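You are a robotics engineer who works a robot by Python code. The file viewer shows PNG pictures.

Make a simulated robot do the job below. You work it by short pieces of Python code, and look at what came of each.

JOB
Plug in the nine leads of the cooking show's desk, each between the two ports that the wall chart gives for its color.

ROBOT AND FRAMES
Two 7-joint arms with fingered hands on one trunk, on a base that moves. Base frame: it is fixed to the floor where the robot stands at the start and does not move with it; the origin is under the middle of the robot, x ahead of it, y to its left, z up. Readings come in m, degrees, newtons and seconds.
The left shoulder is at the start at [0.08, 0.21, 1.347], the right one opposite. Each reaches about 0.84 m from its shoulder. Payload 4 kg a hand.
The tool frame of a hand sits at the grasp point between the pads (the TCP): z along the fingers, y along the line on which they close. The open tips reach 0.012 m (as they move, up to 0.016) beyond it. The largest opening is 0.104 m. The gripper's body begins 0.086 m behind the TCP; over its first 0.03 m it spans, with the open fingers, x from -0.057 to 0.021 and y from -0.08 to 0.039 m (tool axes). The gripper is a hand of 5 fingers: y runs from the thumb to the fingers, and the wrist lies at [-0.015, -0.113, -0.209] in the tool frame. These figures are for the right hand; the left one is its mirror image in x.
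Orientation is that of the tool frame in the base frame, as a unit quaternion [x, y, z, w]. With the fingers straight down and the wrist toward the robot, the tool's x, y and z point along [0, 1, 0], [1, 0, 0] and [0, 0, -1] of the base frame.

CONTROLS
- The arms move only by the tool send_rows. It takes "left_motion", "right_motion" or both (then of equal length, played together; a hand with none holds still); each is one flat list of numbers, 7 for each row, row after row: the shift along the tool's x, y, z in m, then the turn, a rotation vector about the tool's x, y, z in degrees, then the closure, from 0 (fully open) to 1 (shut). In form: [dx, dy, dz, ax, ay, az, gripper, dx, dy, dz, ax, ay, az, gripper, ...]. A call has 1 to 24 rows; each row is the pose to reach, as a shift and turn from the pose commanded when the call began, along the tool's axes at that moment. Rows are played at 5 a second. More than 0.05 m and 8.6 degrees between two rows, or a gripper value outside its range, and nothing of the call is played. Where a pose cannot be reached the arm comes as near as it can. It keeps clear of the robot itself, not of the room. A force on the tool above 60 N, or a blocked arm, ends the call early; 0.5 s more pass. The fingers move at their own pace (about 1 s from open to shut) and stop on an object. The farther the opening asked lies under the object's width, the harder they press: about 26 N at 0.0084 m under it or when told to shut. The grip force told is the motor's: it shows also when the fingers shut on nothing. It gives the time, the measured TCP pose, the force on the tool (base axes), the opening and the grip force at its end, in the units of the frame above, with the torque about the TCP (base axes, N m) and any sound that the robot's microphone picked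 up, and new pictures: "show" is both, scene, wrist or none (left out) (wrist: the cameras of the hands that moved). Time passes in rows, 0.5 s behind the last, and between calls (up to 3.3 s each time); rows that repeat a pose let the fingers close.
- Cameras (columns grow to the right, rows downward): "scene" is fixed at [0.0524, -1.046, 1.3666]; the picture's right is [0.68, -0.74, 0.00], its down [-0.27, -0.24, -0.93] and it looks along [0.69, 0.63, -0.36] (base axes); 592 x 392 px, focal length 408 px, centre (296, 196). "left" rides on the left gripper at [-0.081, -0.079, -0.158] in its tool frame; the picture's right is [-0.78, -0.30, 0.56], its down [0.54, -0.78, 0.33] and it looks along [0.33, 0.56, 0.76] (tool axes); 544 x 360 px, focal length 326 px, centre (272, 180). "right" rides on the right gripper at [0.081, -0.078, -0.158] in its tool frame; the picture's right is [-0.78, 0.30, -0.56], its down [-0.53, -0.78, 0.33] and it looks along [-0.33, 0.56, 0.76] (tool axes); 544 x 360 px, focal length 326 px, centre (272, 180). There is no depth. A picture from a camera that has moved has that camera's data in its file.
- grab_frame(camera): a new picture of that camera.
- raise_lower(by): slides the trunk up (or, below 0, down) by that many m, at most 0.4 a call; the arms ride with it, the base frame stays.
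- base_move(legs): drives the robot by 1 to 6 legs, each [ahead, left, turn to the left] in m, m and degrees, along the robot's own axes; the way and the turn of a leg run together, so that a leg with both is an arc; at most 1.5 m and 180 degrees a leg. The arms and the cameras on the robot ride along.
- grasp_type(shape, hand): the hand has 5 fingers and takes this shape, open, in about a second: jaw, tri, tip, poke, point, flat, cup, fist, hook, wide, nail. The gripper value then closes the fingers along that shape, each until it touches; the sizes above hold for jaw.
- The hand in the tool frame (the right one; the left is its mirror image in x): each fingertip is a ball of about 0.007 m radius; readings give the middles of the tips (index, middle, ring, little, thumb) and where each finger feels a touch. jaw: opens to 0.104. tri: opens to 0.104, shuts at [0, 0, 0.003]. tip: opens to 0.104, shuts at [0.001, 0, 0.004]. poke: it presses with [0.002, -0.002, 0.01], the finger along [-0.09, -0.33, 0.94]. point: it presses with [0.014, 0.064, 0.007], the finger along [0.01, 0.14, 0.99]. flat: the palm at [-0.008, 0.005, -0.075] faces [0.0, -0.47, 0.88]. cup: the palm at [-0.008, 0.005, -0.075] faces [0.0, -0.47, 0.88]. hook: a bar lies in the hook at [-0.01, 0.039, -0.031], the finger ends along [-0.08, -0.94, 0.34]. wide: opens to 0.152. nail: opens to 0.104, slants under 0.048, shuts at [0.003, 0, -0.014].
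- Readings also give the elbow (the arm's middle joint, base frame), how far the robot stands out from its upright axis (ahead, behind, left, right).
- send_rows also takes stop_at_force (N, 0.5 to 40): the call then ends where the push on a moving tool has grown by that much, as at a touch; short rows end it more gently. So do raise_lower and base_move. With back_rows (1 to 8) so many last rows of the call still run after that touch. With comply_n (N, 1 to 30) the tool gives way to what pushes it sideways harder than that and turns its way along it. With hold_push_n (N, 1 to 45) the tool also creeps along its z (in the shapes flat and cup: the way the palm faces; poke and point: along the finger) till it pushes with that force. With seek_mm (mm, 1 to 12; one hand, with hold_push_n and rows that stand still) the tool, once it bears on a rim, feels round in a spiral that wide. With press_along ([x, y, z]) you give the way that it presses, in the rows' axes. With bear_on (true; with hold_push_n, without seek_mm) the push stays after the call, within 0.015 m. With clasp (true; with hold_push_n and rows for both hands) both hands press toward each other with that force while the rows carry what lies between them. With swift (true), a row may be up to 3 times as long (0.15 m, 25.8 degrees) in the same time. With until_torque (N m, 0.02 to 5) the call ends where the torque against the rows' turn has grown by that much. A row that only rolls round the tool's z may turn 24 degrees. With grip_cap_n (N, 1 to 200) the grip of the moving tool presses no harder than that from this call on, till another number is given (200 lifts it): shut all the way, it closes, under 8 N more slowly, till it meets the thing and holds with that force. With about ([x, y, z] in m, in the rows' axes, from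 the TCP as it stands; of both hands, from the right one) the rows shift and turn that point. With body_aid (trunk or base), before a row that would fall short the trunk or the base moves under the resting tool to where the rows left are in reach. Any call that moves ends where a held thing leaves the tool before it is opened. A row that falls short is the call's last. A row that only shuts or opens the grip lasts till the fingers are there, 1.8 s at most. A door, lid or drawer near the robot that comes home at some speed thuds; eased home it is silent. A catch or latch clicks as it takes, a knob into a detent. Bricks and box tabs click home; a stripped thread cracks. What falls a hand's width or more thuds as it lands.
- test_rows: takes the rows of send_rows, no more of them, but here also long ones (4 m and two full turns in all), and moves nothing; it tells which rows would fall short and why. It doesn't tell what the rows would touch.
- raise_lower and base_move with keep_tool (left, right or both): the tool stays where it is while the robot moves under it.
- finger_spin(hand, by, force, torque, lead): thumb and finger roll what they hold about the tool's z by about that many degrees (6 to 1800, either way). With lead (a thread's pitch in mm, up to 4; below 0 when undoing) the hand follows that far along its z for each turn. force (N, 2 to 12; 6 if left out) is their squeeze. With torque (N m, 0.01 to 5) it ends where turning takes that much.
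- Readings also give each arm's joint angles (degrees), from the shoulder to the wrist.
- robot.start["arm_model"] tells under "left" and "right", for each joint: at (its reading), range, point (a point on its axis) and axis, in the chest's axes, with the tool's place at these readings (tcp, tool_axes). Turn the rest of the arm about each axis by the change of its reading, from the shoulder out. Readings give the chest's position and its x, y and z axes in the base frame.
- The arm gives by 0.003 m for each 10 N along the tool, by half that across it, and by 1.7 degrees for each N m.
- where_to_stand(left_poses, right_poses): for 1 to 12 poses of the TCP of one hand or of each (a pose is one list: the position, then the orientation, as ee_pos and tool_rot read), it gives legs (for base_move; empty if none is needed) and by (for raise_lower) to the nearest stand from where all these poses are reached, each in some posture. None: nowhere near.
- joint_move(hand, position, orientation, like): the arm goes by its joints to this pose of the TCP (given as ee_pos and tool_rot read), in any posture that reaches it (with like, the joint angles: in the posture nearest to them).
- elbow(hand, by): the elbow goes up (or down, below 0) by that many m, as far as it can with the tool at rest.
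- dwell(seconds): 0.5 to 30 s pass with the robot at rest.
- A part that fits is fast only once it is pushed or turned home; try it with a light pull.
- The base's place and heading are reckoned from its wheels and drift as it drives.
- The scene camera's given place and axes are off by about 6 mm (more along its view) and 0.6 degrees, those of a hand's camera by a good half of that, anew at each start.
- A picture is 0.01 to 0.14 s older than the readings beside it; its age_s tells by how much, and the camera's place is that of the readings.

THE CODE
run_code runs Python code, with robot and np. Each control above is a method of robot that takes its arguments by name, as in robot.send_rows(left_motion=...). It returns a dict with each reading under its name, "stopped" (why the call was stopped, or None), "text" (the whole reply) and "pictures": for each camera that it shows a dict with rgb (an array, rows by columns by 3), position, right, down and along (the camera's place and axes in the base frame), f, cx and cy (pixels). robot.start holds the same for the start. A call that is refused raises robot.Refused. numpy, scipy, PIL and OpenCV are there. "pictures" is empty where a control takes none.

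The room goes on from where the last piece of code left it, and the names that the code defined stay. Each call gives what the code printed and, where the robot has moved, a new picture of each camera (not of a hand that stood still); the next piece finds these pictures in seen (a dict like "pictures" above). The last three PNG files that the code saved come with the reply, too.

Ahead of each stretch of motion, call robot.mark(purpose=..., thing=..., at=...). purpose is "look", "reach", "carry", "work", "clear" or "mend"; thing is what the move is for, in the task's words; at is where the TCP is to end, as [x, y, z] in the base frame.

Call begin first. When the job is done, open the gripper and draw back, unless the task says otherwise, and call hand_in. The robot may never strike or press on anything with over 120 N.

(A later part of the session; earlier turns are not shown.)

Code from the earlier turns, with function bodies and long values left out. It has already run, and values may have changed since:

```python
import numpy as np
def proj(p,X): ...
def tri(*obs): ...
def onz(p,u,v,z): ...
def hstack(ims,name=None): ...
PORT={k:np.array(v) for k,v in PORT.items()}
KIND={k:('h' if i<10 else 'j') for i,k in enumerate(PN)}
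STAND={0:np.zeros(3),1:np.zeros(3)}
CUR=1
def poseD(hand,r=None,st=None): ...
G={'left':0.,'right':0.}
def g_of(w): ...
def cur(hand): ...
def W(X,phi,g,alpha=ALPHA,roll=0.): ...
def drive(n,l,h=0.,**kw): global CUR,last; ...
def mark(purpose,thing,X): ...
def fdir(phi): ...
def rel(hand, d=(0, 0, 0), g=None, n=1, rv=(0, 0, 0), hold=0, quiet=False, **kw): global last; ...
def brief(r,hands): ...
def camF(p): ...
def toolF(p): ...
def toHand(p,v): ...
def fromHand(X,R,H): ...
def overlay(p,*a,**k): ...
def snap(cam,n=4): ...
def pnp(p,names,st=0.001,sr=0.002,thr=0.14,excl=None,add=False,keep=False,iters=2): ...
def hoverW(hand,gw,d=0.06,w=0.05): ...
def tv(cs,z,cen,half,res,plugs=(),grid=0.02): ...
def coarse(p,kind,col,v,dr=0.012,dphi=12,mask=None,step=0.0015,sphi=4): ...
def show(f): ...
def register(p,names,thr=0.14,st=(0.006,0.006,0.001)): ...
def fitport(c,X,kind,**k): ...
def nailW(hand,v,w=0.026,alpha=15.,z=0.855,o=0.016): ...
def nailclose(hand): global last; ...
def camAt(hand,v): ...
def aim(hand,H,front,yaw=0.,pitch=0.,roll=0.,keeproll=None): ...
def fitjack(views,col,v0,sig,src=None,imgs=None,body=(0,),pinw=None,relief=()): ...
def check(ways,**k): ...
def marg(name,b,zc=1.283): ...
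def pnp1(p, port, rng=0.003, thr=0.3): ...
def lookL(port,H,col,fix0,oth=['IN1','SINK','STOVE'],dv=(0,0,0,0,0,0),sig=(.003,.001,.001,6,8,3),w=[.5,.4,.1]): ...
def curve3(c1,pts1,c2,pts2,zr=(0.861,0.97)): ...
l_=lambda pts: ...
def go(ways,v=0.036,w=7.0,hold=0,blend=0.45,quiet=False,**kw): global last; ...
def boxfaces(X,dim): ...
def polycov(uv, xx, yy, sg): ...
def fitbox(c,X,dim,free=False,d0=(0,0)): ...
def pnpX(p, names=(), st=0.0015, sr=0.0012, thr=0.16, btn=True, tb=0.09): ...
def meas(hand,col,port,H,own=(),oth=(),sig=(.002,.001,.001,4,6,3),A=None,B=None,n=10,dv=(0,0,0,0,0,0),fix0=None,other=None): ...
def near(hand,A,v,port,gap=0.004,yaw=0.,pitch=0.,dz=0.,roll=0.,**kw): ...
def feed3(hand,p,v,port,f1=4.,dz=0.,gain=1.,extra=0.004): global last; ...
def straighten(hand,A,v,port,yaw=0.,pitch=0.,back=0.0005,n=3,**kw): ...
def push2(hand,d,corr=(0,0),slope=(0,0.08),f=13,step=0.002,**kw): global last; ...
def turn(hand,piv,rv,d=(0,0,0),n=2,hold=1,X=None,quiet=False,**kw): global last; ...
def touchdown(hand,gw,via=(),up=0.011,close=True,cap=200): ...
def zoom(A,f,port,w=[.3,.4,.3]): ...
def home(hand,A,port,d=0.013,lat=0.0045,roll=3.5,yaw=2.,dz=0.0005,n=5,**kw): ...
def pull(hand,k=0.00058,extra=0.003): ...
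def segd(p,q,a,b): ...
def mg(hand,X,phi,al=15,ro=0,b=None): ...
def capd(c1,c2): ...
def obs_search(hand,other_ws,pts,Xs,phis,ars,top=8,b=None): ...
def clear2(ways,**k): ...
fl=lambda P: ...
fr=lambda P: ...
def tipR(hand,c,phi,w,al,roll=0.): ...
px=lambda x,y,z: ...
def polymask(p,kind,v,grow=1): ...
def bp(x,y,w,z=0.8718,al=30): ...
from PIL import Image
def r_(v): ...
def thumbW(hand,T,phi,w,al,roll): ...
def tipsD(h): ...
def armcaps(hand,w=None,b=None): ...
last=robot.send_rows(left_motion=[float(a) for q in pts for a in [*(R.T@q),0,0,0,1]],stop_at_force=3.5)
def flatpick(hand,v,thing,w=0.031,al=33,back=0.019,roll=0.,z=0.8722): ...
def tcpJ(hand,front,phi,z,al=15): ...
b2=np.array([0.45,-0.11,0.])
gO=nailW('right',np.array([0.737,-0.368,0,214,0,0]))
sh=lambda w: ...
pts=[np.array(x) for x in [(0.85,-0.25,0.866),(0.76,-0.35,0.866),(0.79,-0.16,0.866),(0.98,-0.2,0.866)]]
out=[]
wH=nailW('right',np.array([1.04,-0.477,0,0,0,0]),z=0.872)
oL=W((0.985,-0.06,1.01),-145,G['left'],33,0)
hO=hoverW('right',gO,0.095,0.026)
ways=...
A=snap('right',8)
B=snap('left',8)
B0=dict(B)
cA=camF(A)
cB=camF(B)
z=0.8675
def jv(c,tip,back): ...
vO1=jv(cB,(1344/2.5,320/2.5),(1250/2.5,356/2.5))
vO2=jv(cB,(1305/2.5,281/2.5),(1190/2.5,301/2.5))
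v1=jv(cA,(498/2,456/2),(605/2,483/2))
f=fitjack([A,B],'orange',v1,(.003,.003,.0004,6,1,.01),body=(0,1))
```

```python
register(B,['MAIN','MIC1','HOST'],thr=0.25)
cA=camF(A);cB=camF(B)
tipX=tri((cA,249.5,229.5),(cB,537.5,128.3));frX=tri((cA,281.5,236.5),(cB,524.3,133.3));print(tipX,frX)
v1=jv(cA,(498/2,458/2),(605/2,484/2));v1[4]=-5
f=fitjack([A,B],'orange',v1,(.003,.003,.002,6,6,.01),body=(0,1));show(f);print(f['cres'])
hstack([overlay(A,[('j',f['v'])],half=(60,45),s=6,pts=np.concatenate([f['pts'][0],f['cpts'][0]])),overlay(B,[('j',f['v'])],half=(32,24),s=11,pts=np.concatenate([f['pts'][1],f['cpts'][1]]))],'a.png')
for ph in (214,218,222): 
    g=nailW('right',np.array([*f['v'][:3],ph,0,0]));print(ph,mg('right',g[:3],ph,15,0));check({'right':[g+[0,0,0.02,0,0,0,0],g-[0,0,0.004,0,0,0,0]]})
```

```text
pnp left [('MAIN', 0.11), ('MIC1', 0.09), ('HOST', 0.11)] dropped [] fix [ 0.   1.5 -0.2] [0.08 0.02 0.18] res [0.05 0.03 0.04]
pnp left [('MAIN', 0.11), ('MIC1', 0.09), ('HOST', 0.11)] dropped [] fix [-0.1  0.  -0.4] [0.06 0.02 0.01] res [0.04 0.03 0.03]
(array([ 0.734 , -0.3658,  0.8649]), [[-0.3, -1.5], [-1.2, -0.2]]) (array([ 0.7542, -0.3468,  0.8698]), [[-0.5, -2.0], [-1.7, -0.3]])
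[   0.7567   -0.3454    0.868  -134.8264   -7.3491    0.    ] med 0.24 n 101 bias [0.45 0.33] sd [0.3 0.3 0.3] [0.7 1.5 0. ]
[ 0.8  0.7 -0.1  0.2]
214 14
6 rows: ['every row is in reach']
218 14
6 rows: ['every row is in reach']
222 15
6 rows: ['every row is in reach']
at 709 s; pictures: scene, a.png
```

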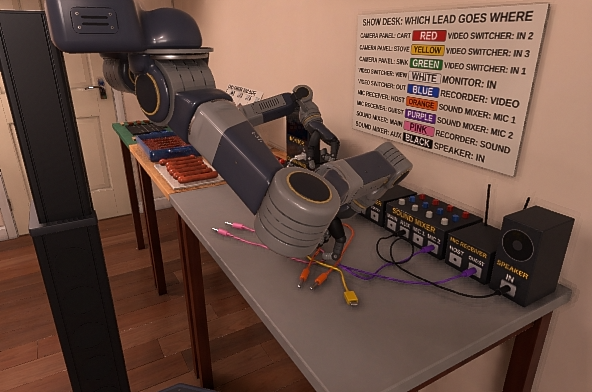

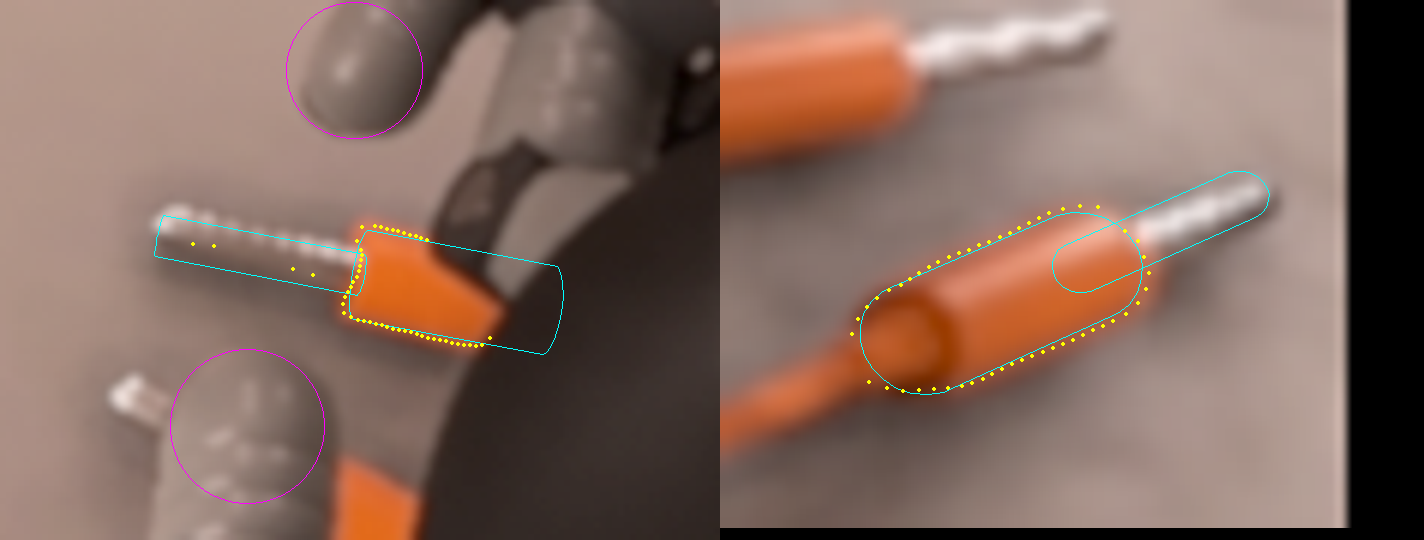

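```python
def jackpick(hand,v,thing,w=0.024,o=0.017,phi=None):
    v=np.array(v,float)
    ph=v[3] if phi is None else phi
    vv=np.array([*(v[:3]-o*fdir(v[3])+o*fdir(ph)),ph,0,0]);gw=nailW(hand,vv,w=w,o=o);mark('reach',thing,gw)
    ways={hand:[gw+[0,0,0.03,0,0,0,0],gw+[0,0,0.012,0,0,0,0]]}
    if not check(ways): return False
    go(ways,v=0.025,quiet=True)
    go({hand:[gw+[0,0,-0.006,0,0,0,0]]},v=0.003,stop_at_force=2.5);tipsD(hand)
    if cur(hand)[2]>gw[2]+0.004: print('too high');return False
    return True
vO1=f['v'].copy();vO1[3]+=360
if jackpick('right',vO1,'orange plug',phi=223):
    A=snap('right',6);overlay(A,[('j',vO1)],half=(70,50),s=6).save('b.png')
    nailclose('right');tipsD('right')
A=snap('right',8);B=snap('left',8)
v1=vO1.copy();v1[4]=-3
f=fitjack([A,B],'orange',v1,(.002,.002,.002,6,6,.01),body=(0,));show(f);print(f['cres']);H=toHand(A,f['v']);print(H[0])
hstack([overlay(A,[('j',f['v'])],half=(70,50),s=6,pts=np.concatenate([f['pts'][0],f['cpts'][0]])),overlay(B,[('j',f['v'])],half=(32,24),s=11,pts=f['cpts'][1])],'a.png')
```

```text
5 rows: ['every row is in reach']
right [  0.7655  -0.3351   0.862  223.01    15.1623   0.3632] F [ 0.  -0.5  1.1] M [-0.03  0.01 -0.02] open 0.0241 grip 0.0 q [  56.   59. -102.   82.   93.  -96.  -97.]
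  t 712.1 stopped in row 5 (right hand): the force on the tool changed by as much as was asked; the commanded pose now lies on the row's line, as far along as the tool got {'right_touch': [None, None, None, None, [-0.0016, -0.0398, -0.0119]]}
  tip 0 [ 0.7518 -0.3194  0.8757] touch None None
  tip 4 [ 0.7798 -0.3488  0.8777] touch [ 0.796  -0.361   0.8733] [ 16.3 -12.2  -4.4]
too high
[  0.7558  -0.3461   0.8685 222.3854  -3.6242  -0.    ] med 0.21 n 119 bias [0.68] sd [0.3 0.8 1.6] [0.9 1.8 0. ]
[-0.3 -0.  -0.3 -0.6 -0.6  0.2]
[ 0.0146 -0.0019 -0.0023]
at 712 s; pictures: scene, right, a.png
```

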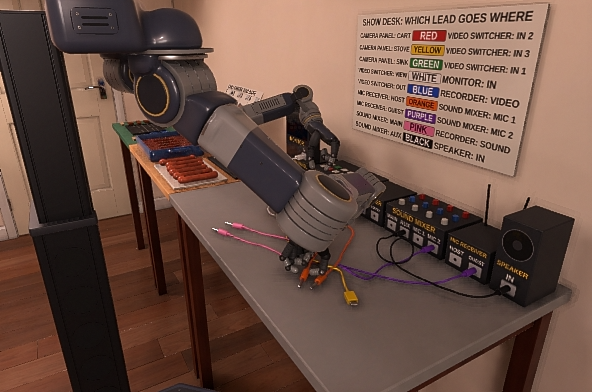

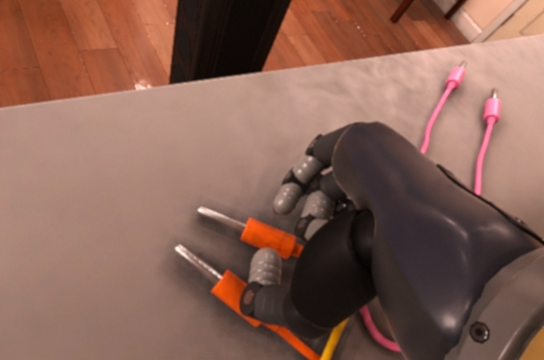

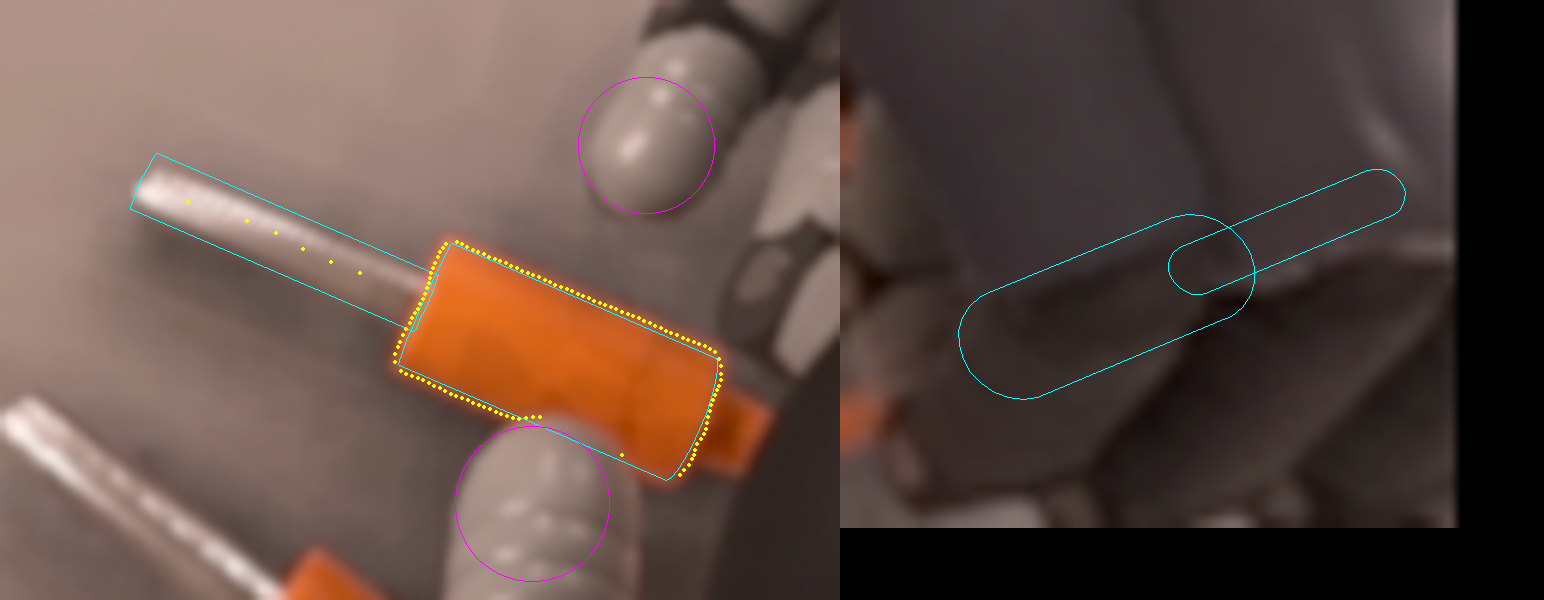

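```python
cr=cur('right');yv=fdir(133)
w1=cr.copy();w1[:3]+=0.004*yv+[0,0,0.0008];w2=cr.copy();w2[:3]+=0.019*yv+[0,0,0.0]+0.002*fdir(217);w2[3]-=11
go({'right':[w1,w2]},v=0.006,w=3,stop_at_force=4);tipsD('right')
rel('right',(0,0,-0.011),n=5,stop_at_force=2.5);tipsD('right')
A=snap('right',8)
v1=fromHand(*toolF(A),H);v1[2]=0.868;v1[:3]-=0.005*yv
v1=coarse(A,'j','orange',v1,dr=0.006,dphi=12)
f=fitjack([A],'orange',v1,(.002,.002,.0005,6,3,.01),body=(0,));show(f);print(toHand(A,f['v'])[0])
overlay(A,[('j',f['v'])],half=(100,75),s=5,pts=np.concatenate([f['pts'][0],f['cpts'][0]])).save('a.png')
```

```text
right [  0.7517  -0.3223   0.8629 211.8653  15.119   -0.3803] F [ 0.5 -0.2 -0.6] M [-0.04 -0.    0.02] open 0.0242 grip 0.1 q [  63.   56. -103.   87.   93.  -92.  -89.]
  t 714.0  
  tip 0 [ 0.7414 -0.3044  0.8768] touch None None
  tip 4 [ 0.7631 -0.3393  0.8781] touch None None
right [  0.752   -0.3227   0.8533 211.9921  15.1317  -0.3975] F [0.2 0.7 1.1] M [-0.02 -0.05  0.01] open 0.0242 grip 0.0 q [  63.   55. -103.   85.   92.  -92.  -90.]
  t 715.5  {'right_touch': [None, None, None, None, [-0.0006, -0.0224, -0.0084]]}
  tip 0 [ 0.7417 -0.3048  0.8672] touch None None
  tip 4 [ 0.7635 -0.3397  0.8685] touch [ 0.7663 -0.3403  0.8611] [ 2.8 -0.7 -7.4]
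[   0.7447   -0.3324    0.868  -148.464    -4.0995   -0.5783] med 0.17 n 114 bias [-0.06] sd [0.2 0.3 0.5] [1.  2.1 0. ]
[ 0.0133 -0.0045 -0.0105]
at 716 s; pictures: scene, right, a.png
```

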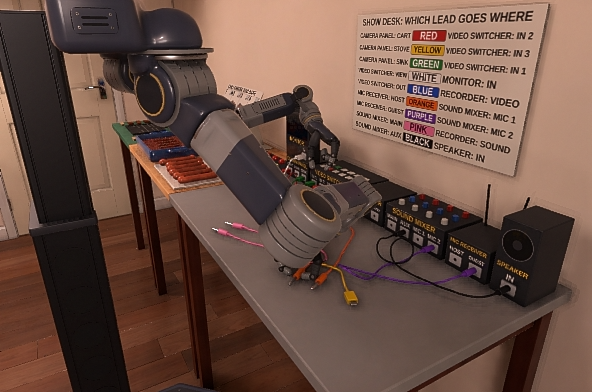

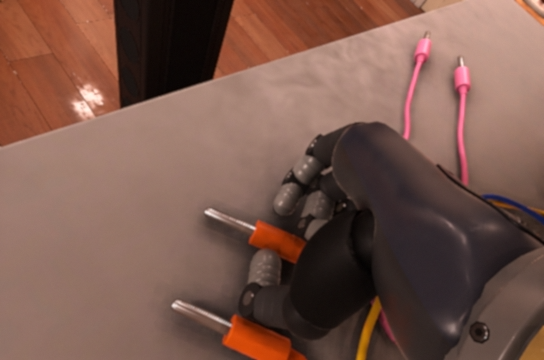

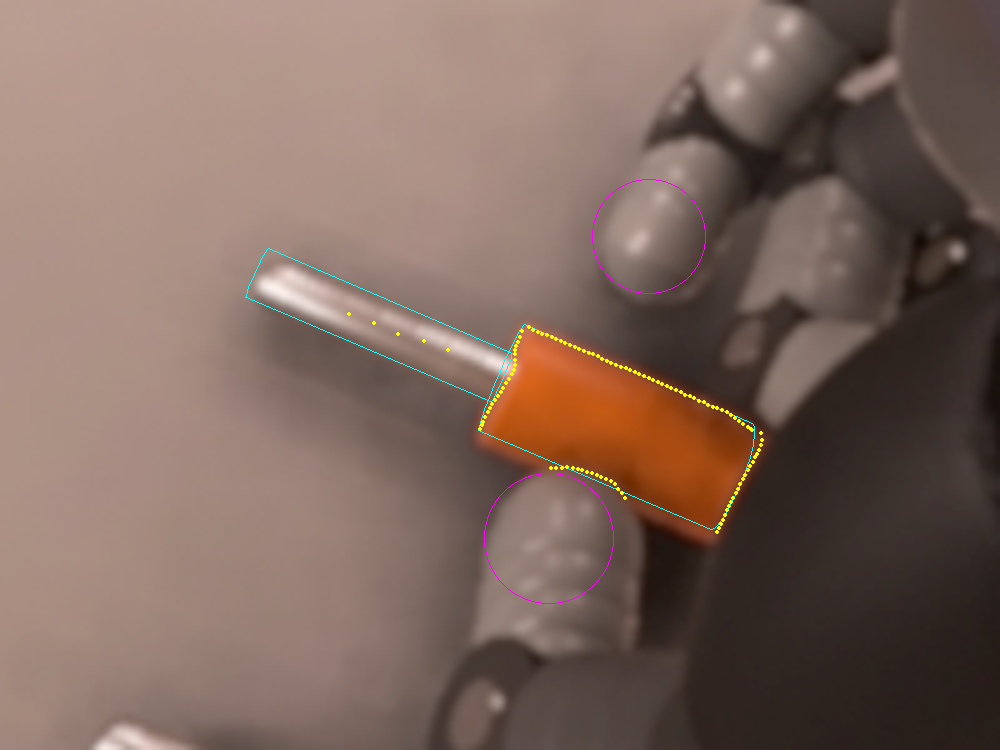

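```python
rel('right',-0.0045*fdir(212)+0.0015*fdir(302)+[0,0,0.0007],n=2,quiet=True)
nailclose('right');tipsD('right')
A=snap('right',8)
v1=f['v'].copy();v1[:3]+=0.003*yv
f=fitjack([A],'orange',coarse(A,'j','orange',v1,dr=0.004,dphi=8),(.002,.002,.001,6,4,.01),body=(0,));show(f);H=toHand(A,f['v']);print(H[0])
overlay(A,[('j',f['v'])],half=(100,75),s=5,pts=np.concatenate([f['pts'][0],f['cpts'][0]])).save('a.png')
wo=aim('right',H,PORT['HOST']-[0.044,0,0],keeproll=8);print(wo,mg('right',wo[:3],wo[3],wo[4],wo[5]))
```

```text
right [  0.7567  -0.3203   0.8526 211.9921  15.1317  -0.3975] F [-0.4 -0.   4.3] M [-0.01 -0.    0.02] open 0.0084 grip 6.4 q [  62.   55. -103.   84.   92.  -92.  -90.]
  t 718.8  {'left_mean force': [0.07, 0.06, -0.11], 'right_mean force': [0.66, -0.92, 3.53], 'right_touch': [[0.0027, 0.0073, -0.0132], None, None, None, [0.0023, -0.0088, -0.013]]}
  tips [0.0039, 0.01, -0.0132] [0.0032, -0.0143, -0.0153]
  tip 0 [ 0.7512 -0.3121  0.8664] touch [ 0.7536 -0.3138  0.8661] [ 2.4 -1.7 -0.3]
  tip 4 [ 0.7651 -0.3321  0.8681] touch [ 0.7624 -0.3272  0.8657] [-2.7  4.8 -2.4]
[   0.7438   -0.3309    0.8676 -137.548    -5.4715   -0.5783] med 0.61 n 53 bias [-0.08] sd [0.2 0.6 0.9] [1.2 2.7 0. ]
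[ 0.0175 -0.0018 -0.0109]
[  1.0284  -0.4744   0.8681 -10.5814  19.1001   8.       1.    ] 37
at 719 s; pictures: scene, right, a.png
```

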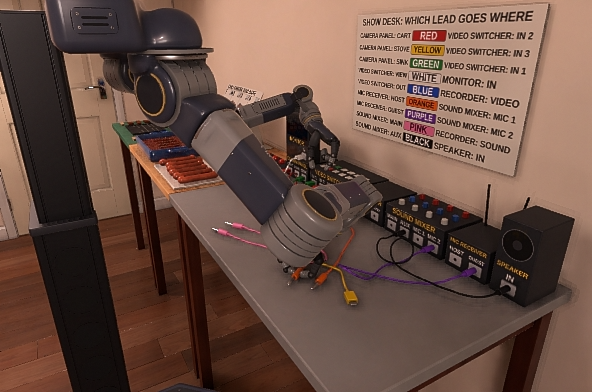

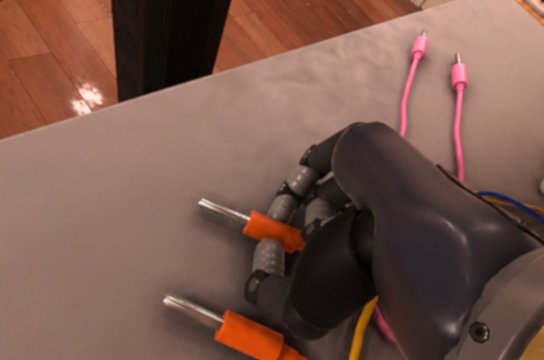

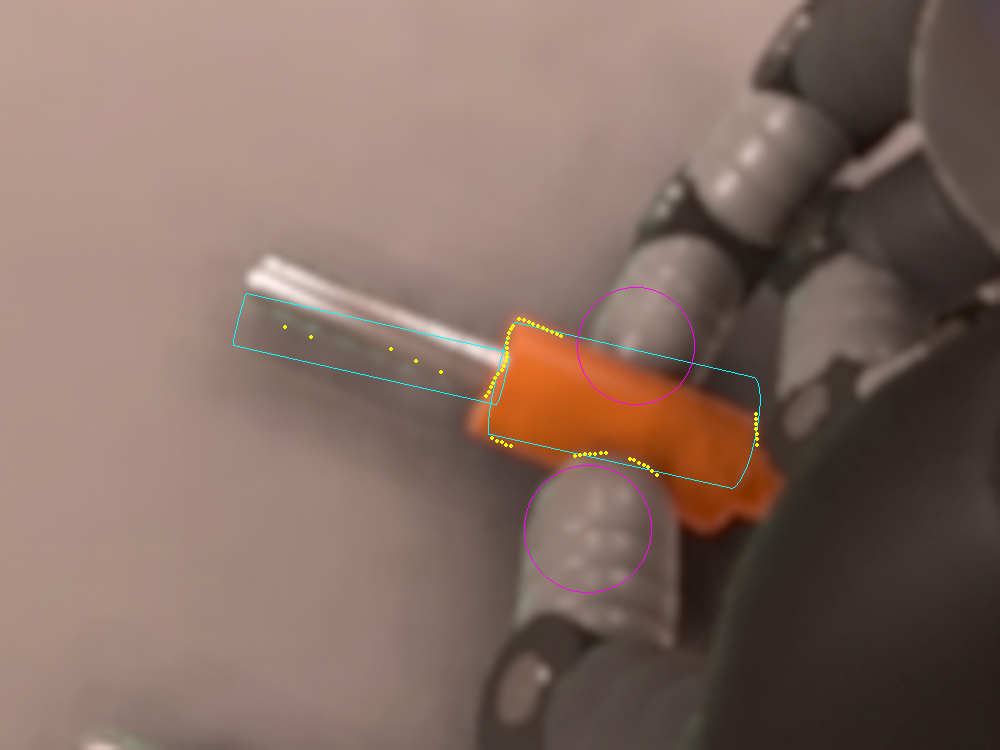

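```python
v1=np.array([0.7435,-0.3305,0.868,-148,-3,0])
f=fitjack([A],'orange',v1,(.002,.002,.001,3,4,.01),body=(0,));show(f);H=toHand(A,f['v']);print(H[0])
overlay(A,[('j',f['v'])],half=(100,75),s=5,pts=np.concatenate([f['pts'][0],f['cpts'][0]])).save('a.png')
wo=aim('right',H,PORT['HOST']-[0.044,0,0],keeproll=8);print(wo,mg('right',wo[:3],wo[3],wo[4],wo[5]))
tv([camF(B)],0.865,(0.88,-0.33),0.22,0.0005).save('b.png')
```

```text
[   0.7433   -0.3307    0.8676 -149.1175   -4.7958    0.    ] med 0.22 n 66 bias [0.7] sd [0.2 0.5 0.9] [1.2 2.2 0. ]
[ 0.0177 -0.0014 -0.0108]
[ 1.0281 -0.4767  0.868   1.0548 20.0393  8.      1.    ] 42
at 719 s; pictures: a.png, b.png
```

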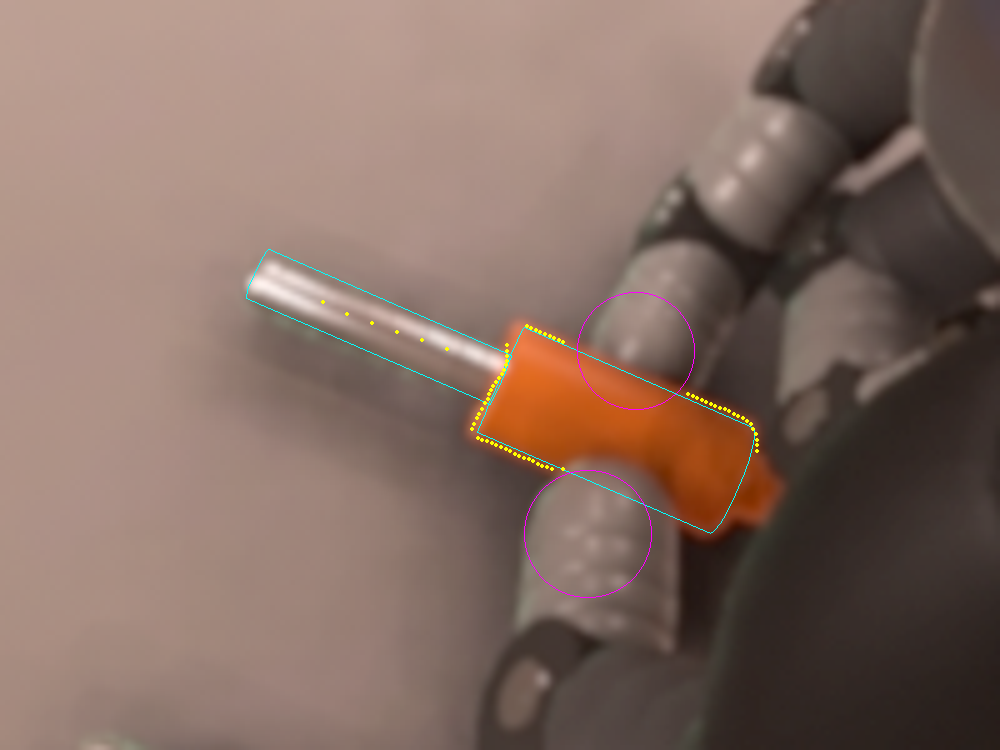

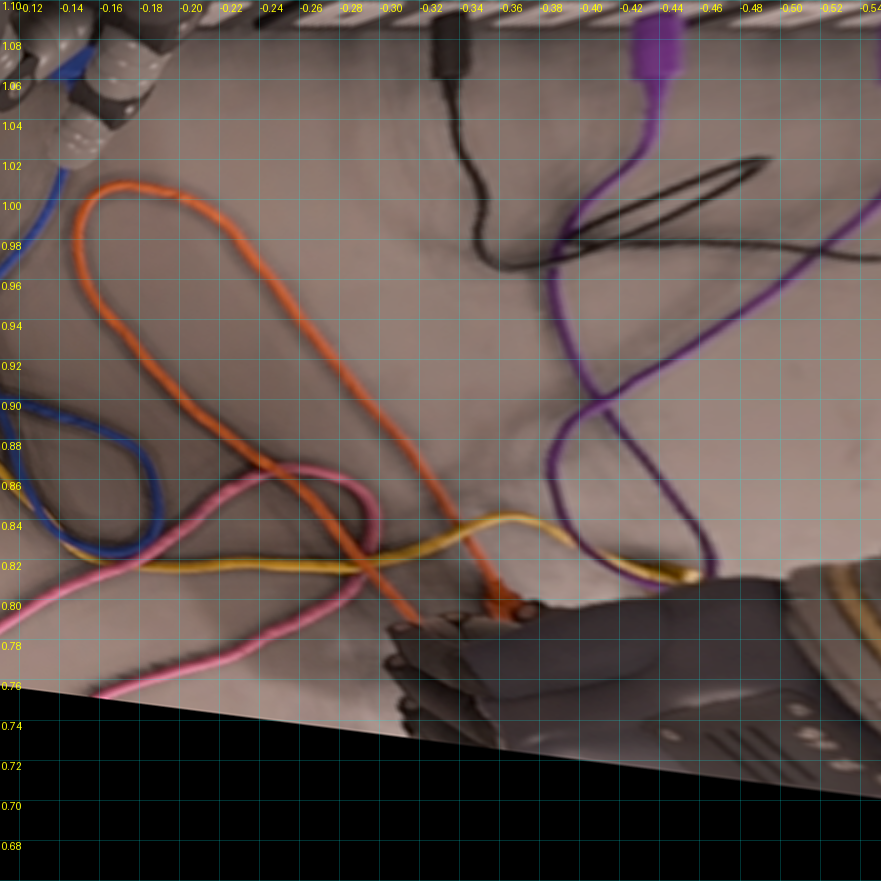

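```python
mark('carry','orange plug to MIC RECEIVER: HOST',wo)
rel('right',(0,0,0.010),n=2,hold=2,grip_cap_n=16);tipsD('right')
L=[W((0.77,-0.315,0.93),205,1,15,0),W((0.85,-0.30,1.04),150,1,15,0),W((0.94,-0.35,1.06),85,1,16,2),W((0.99,-0.46,1.0),25,1,18,5),W((1.015,-0.48,0.92),3,1,20,8),wo]
cl=cur('left');oL=W((1.02,-0.235,1.0),-102,G['left'],36,20)
ways={'right':L,'left':[cl+[0.001,0,0,0,0,0,0],cl+[0.002,0,0,0,0,0,0],W((1.0,-0.12,1.01),-128,G['left'],34,8),oL]}
for w in L: print(mg('right',w[:3],*w[3:6]),end=' ')
clear2(ways,w=8);check(ways,w=8)
```

```text
right [  0.7564  -0.3192   0.8615 211.9921  15.1317  -0.3975] F [-0.3 -1.1 -0.1] M [-0.01 -0.03 -0.02] open 0.0068 grip 7.6 q [  62.   55. -102.   86.   93.  -92.  -89.]
  t 719.7  {'left_mean force': [-0.15, -0.2, 0.0], 'right_mean force': [-0.35, 0.19, 0.15], 'right_touch': [[0.0032, 0.0052, -0.0136], None, None, None, [0.0031, -0.0083, -0.0159]]}
  tip 0 [ 0.7513 -0.3102  0.8749] touch [ 0.754  -0.3146  0.8755] [ 2.7 -4.4  0.6]
  tip 4 [ 0.7644 -0.3291  0.877 ] touch [ 0.7618 -0.3257  0.8776] [-2.6  3.5  0.6]
22 28 11 25 34 42 arm-arm clearance cm [24, 23, 22, 21, 20, 19, 19, 18, 18, 17, 16, 16, 15, 15, 15, 15, 14, 15, 15, 15, 15, 16, 16, 17, 17, 16, 14, 13, 12, 10, 9]
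31 rows: ['every row is in reach']
at 720 s; pictures: scene, right
```

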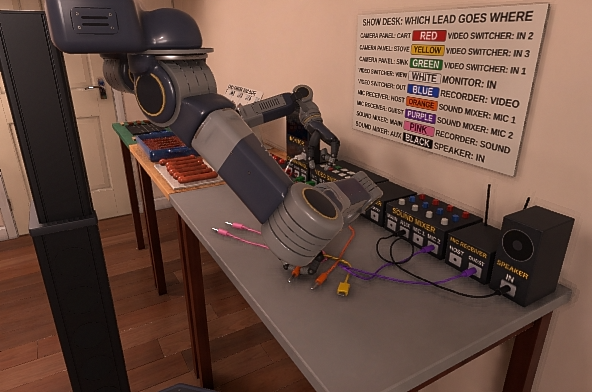

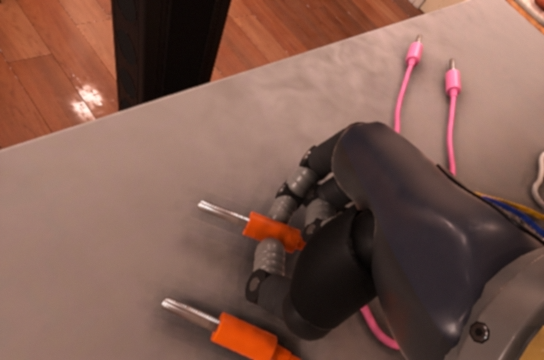

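```python
A=snap('right',8);B=snap('left',8);S=snap('scene',8)
Image.fromarray(S['rgb']).crop((250,225,390,315)).resize((1400,900),Image.LANCZOS).save('a.png')
Image.fromarray(B['rgb']).crop((344,40,544,300)).resize((900,1170),Image.LANCZOS).save('b.png')
X,R=poseD('right');print([np.round(X+R@t,3) for t in np.array(last['right_fingertips'])],last['right_touch'])
```

```text
[array([ 0.751, -0.31 ,  0.875]), array([ 0.778, -0.309,  0.916]), array([ 0.793, -0.301,  0.919]), array([ 0.806, -0.296,  0.92 ]), array([ 0.764, -0.329,  0.877])] [[0.0032, 0.0052, -0.0136], None, None, None, [0.0031, -0.0083, -0.0159]]
at 720 s; pictures: a.png, b.png
```

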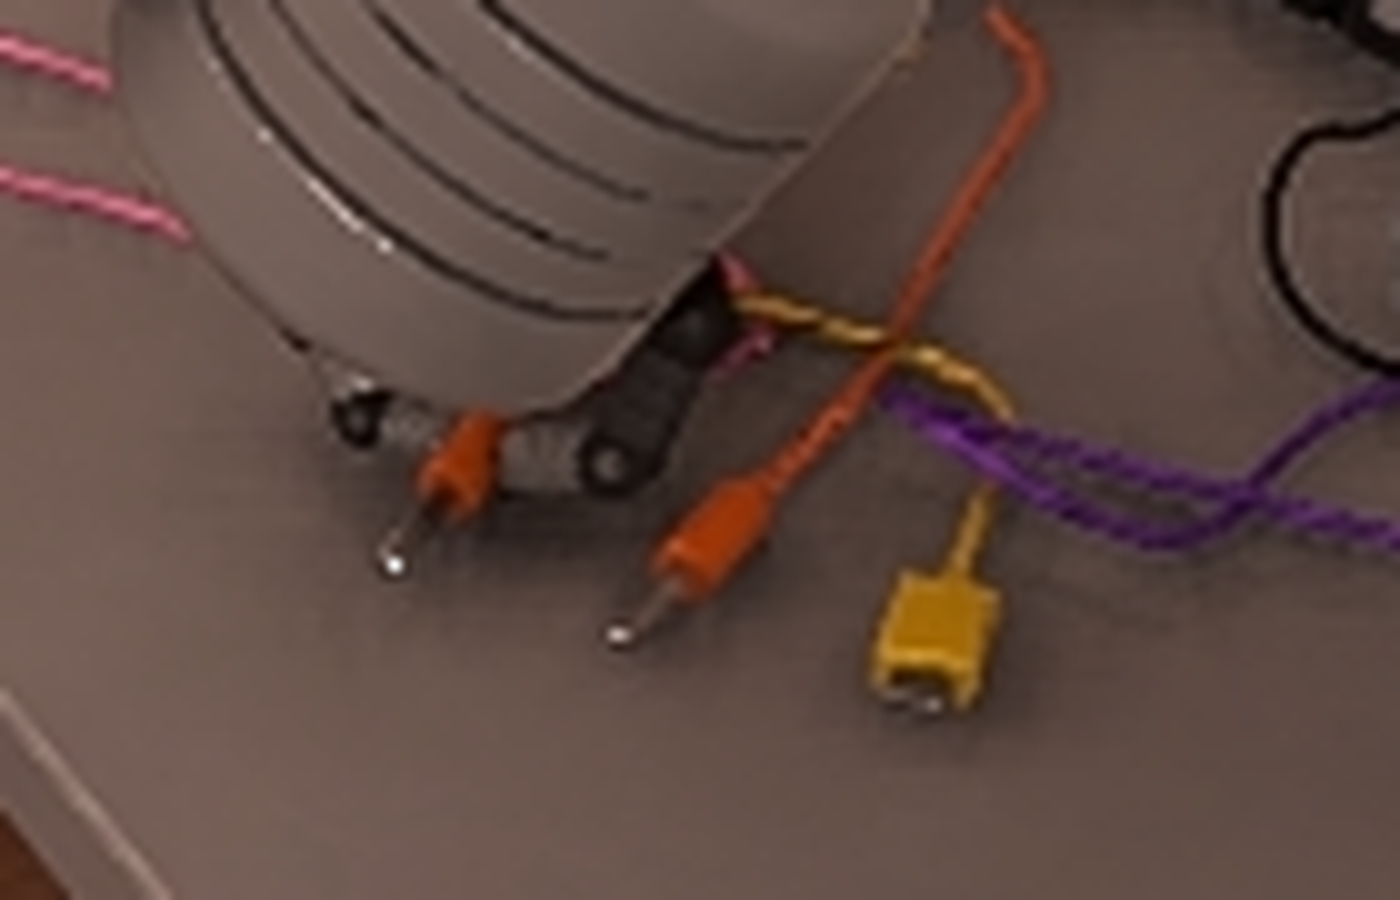

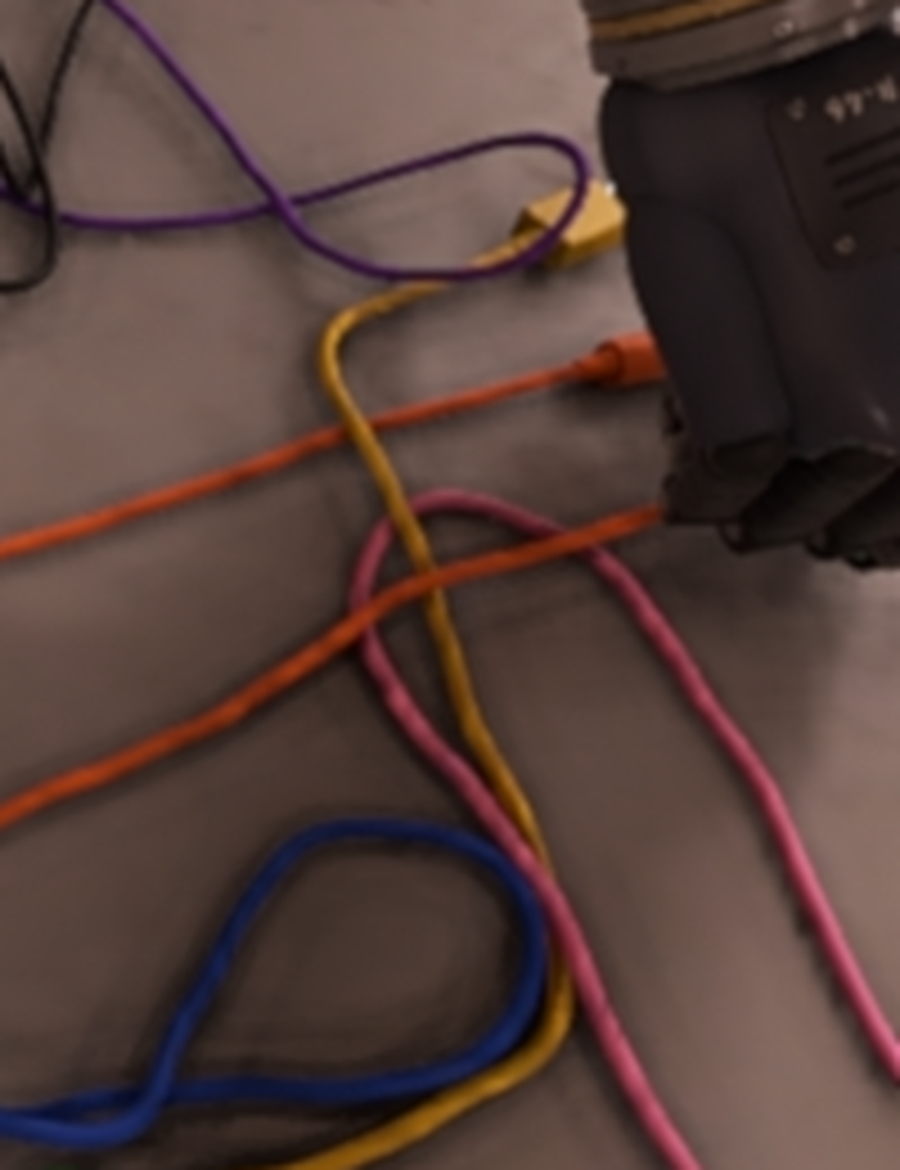

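```python
go(ways,w=8,hold=2,grip_cap_n=200);tipsD('right')
A=snap('right',10);B=snap('left',10);S=snap('scene',6)
register(B,['HOST','MIC1','MAIN','SOUND'],thr=0.2)
pnpX(A,['HOST'],thr=0.2,btn=False)
A,B,f=meas('right','orange','HOST',H,A=A,B=B,sig=(.003,.002,.002))
```

```text
right [ 1.0253 -0.4788  0.8664  0.8686 19.6306  7.7454] F [-0.9  0.5  0.3] M [ 0.02  0.01 -0.01] open 0.0063 grip 11.8 q [ 50.  52. -83.  71.  17. -80. 122.]
left [   1.02     -0.2375    1.0023 -101.8743   36.1322   19.9437] F [ 0.4 -0.4 -1.1] M [-0.03 -0.02  0.03] open 0.03 grip 0.1 q [ -3.  30. -33.  81.  24. -40.  29.]
  t 727.5  {'left_mean force': [0.12, 0.33, -0.15], 'right_mean force': [0.01, -0.41, 0.05], 'right_touch': [[0.003, 0.0058, -0.0136], None, None, None, [0.0022, -0.0079, -0.0149]]}
  tip 0 [ 1.0242 -0.4905  0.8781] touch [ 1.0236 -0.4864  0.8793] [-0.5  4.1  1.2]
  tip 4 [ 1.0209 -0.468   0.884 ] touch [ 1.0223 -0.473   0.8821] [ 1.4 -5.  -1.9]
pnp left [('HOST', 0.1), ('MIC1', 0.13)] dropped [('MAIN', 17.93), ('SOUND', 0.46)] fix [-1.2  0.8  0.1] [-0.07 -0.01  0.01] res [0.03 0.02]
pnp left [('HOST', 0.1), ('MIC1', 0.13)] dropped [('MAIN', 17.65), ('SOUND', 0.47)] fix [-0.  -0.1  0.3] [-0.04 -0.01  0.  ] res [0.05 0.03]
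pnpX right ['HOST'] fix [ 0.9 -1.7  0.6] [-0.01 -0.01 -0.  ] res [0.01]
[ 0.6  0.6  0.3 -0.   0.   0.  -0.3  0.  -0.1  0.   0.1 -0.2 -0.1  0.4  0.2  0.1 -0. ]
[ 1.039  -0.4783  0.8831  6.8364 10.8587  8.1477] med 0.2 n 60 bias [0.52] sd [0.2 0.2 0.3] [0.4 0.7 0. ]
pred [ 1.0393 -0.4803  0.8816 -0.071  -0.3307  8.1477]  tip-port mm [-16.8   2.4   4.6]
at 728 s; pictures: scene, right, left, a.png
```

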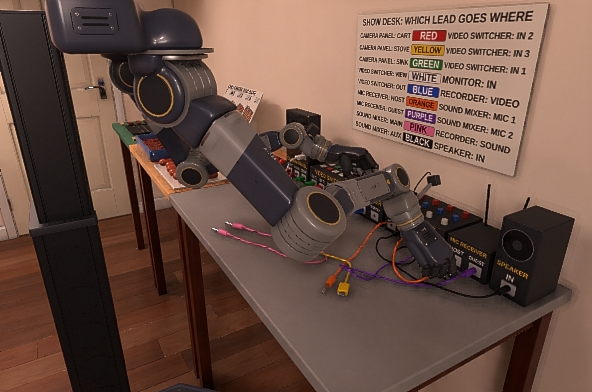

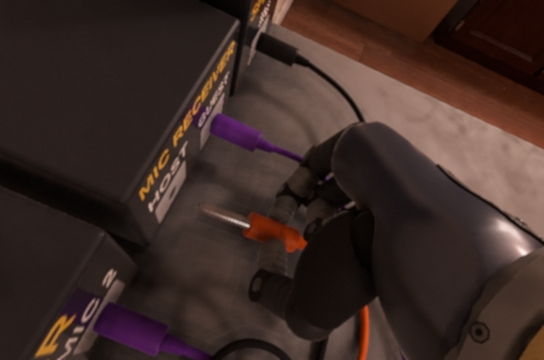

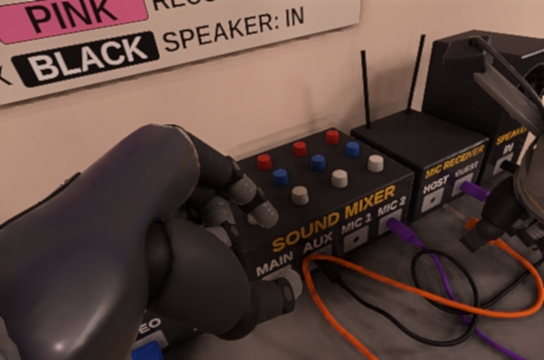

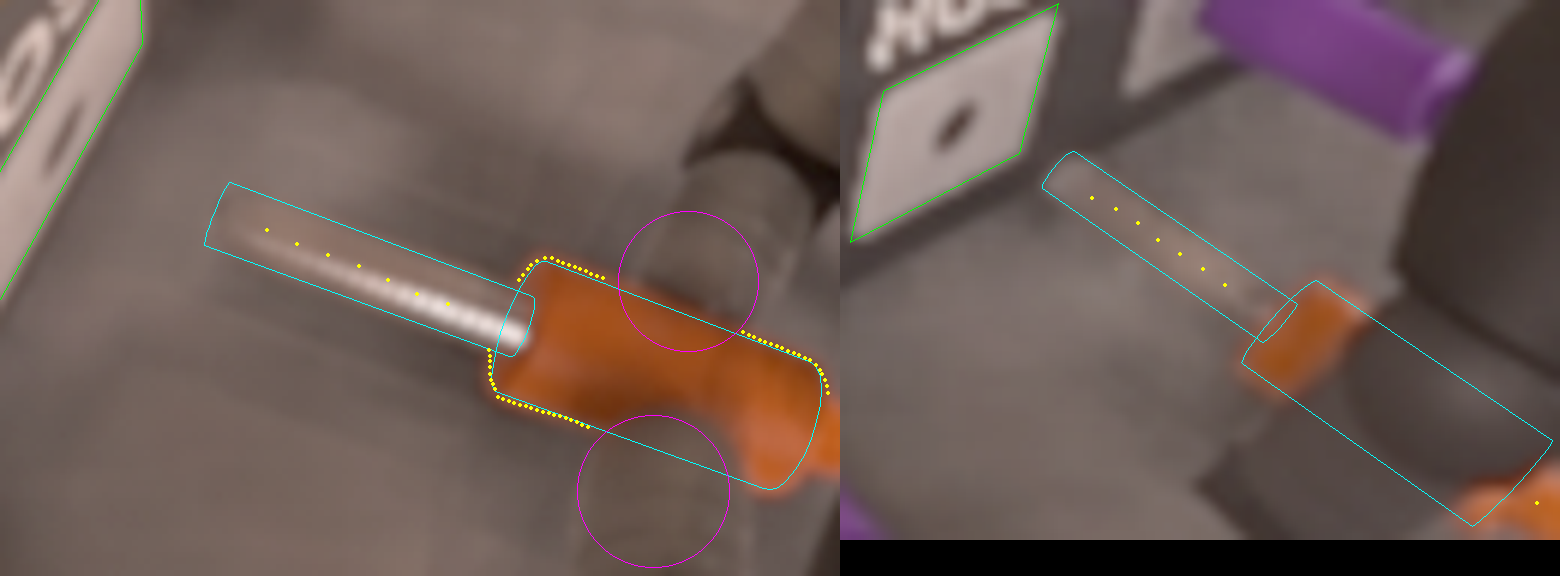

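```python
mark('work','orange plug into MIC RECEIVER: HOST',wo+[0.044,0,0,0,0,0,0])
H=near('right',A,f['v'],'HOST',gap=0.005,yaw=1,pitch=3,roll=f['v'][5]);tipsD('right')
A,B,f=meas('right','orange','HOST',H,own=['HOST'],oth=['HOST','MIC1'],fix0=A['fix'])
```

```text
right [ 1.0332 -0.4743  0.8687 -5.7882 11.8338  6.9363] F [-0.3 -0.5  0.3] M [0.02 0.03 0.03] open 0.0064 grip 11.6 q [ 40.  56. -77.  60.  22. -87. 122.]
  t 728.8  {'right_touch': [[0.0032, 0.0052, -0.0132], None, None, None, [0.0023, -0.0077, -0.0142]]}
  tip 0 [ 1.0326 -0.4858  0.8806] touch [ 1.033  -0.4811  0.8815] [0.4 4.7 1. ]
  tip 4 [ 1.0323 -0.4631  0.8866] touch [ 1.0332 -0.4684  0.8839] [ 0.8 -5.2 -2.7]
pnpX right [] fix [0. 0. 0.] [0. 0. 0.] res []
pnpX left [] fix [0. 0. 0.] [0. 0. 0.] res []
[-0.1 -0.1  0.1  0.  -0.2 -0.1  0.1  0.1  0.1  0.1  0.6 -0.6  0.3  0.2  0.1]
[ 1.049  -0.4774  0.8822  0.1284  4.1394  8.1143] med 0.12 n 60 bias [0.59] sd [0.2 0.2 0.4] [0.4 0.8 0. ]
pred [ 1.0496 -0.4764  0.884   1.0674  3.1289  8.1143]  tip-port mm [-6.1 -0.1  0.1]
at 729 s; pictures: scene, right, a.png
```

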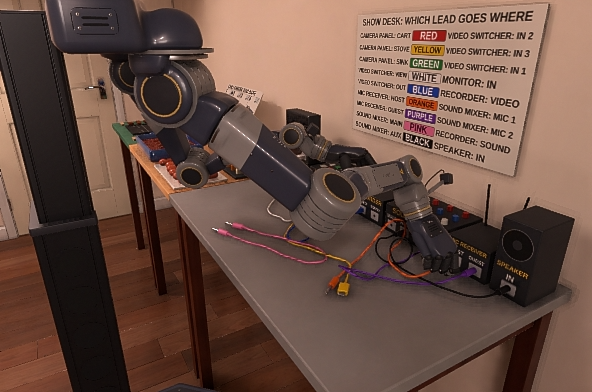

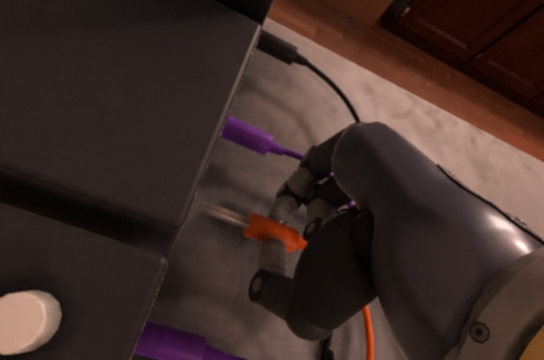

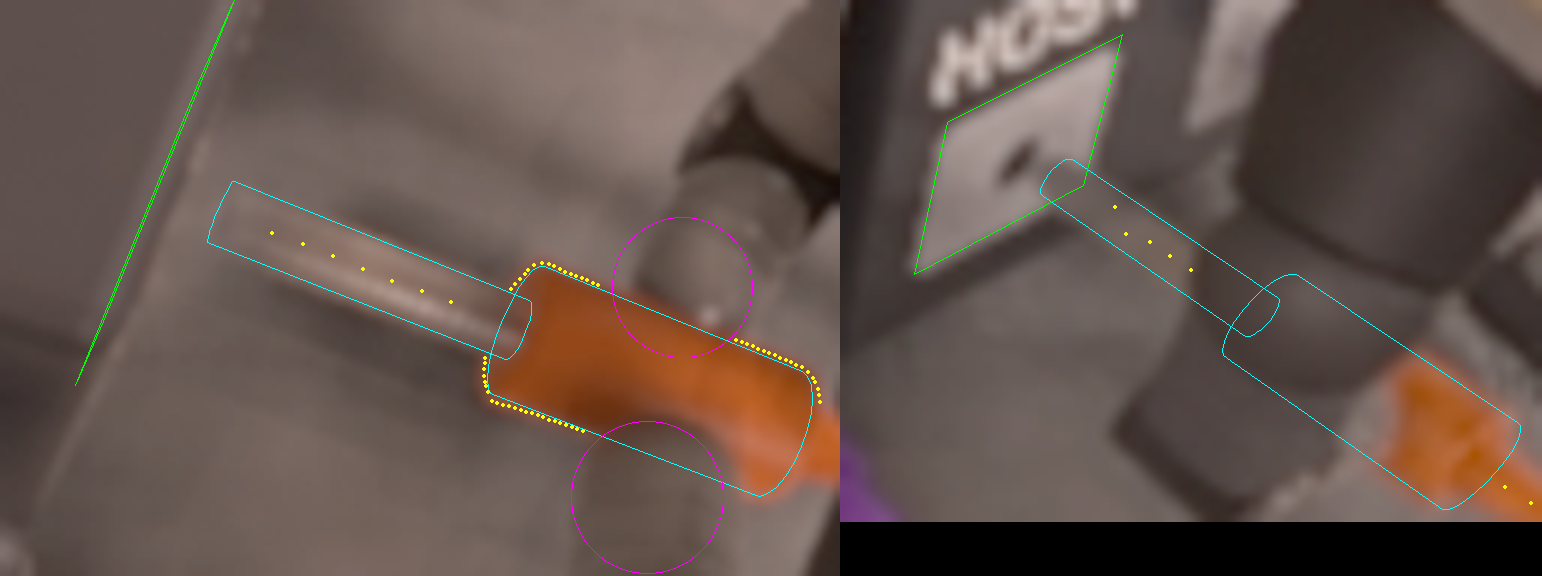

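```python
for k in ['HOST','MIC1']:
    q=fitport(camF(B),PORT[k],KIND[k]);print(k,q['rms'],q['k'],q['x'],q['uv'],proj(camF(B),PORT[k]))
pnpX(B,['HOST','MIC1'],thr=0.3,btn=False)
A,B,f=meas('right','orange','HOST',H,A=A,B=B)
```

```text
HOST 0.2155697515223538 [ 25.3108  69.0391 -75.8592] [-0.473  -0.443   0.7454] [432.9719 199.3768] [432.7599 199.2303]
MIC1 0.3265679813794764 [ 20.0447  33.5439 -46.0927] [ 0.5012 -0.7976  0.5415] [355.966  239.2143] [356.3737 238.4925]
pnpX left ['HOST'] fix [0.2 0.1 0.1] [-0. -0.  0.] res [0.]
[-0.1 -0.1  0.1  0.  -0.2 -0.1  0.1  0.2  0.   0.1  0.5 -0.6  0.3  0.2  0.1]
[ 1.049  -0.4774  0.8821  0.0982  4.0526  8.1143] med 0.12 n 60 bias [0.59] sd [0.2 0.2 0.4] [0.4 0.8 0. ]
pred [ 1.0496 -0.4764  0.884   1.0674  3.1289  8.1143]  tip-port mm [-6.1 -0.1  0. ]
at 729 s; pictures: a.png
```

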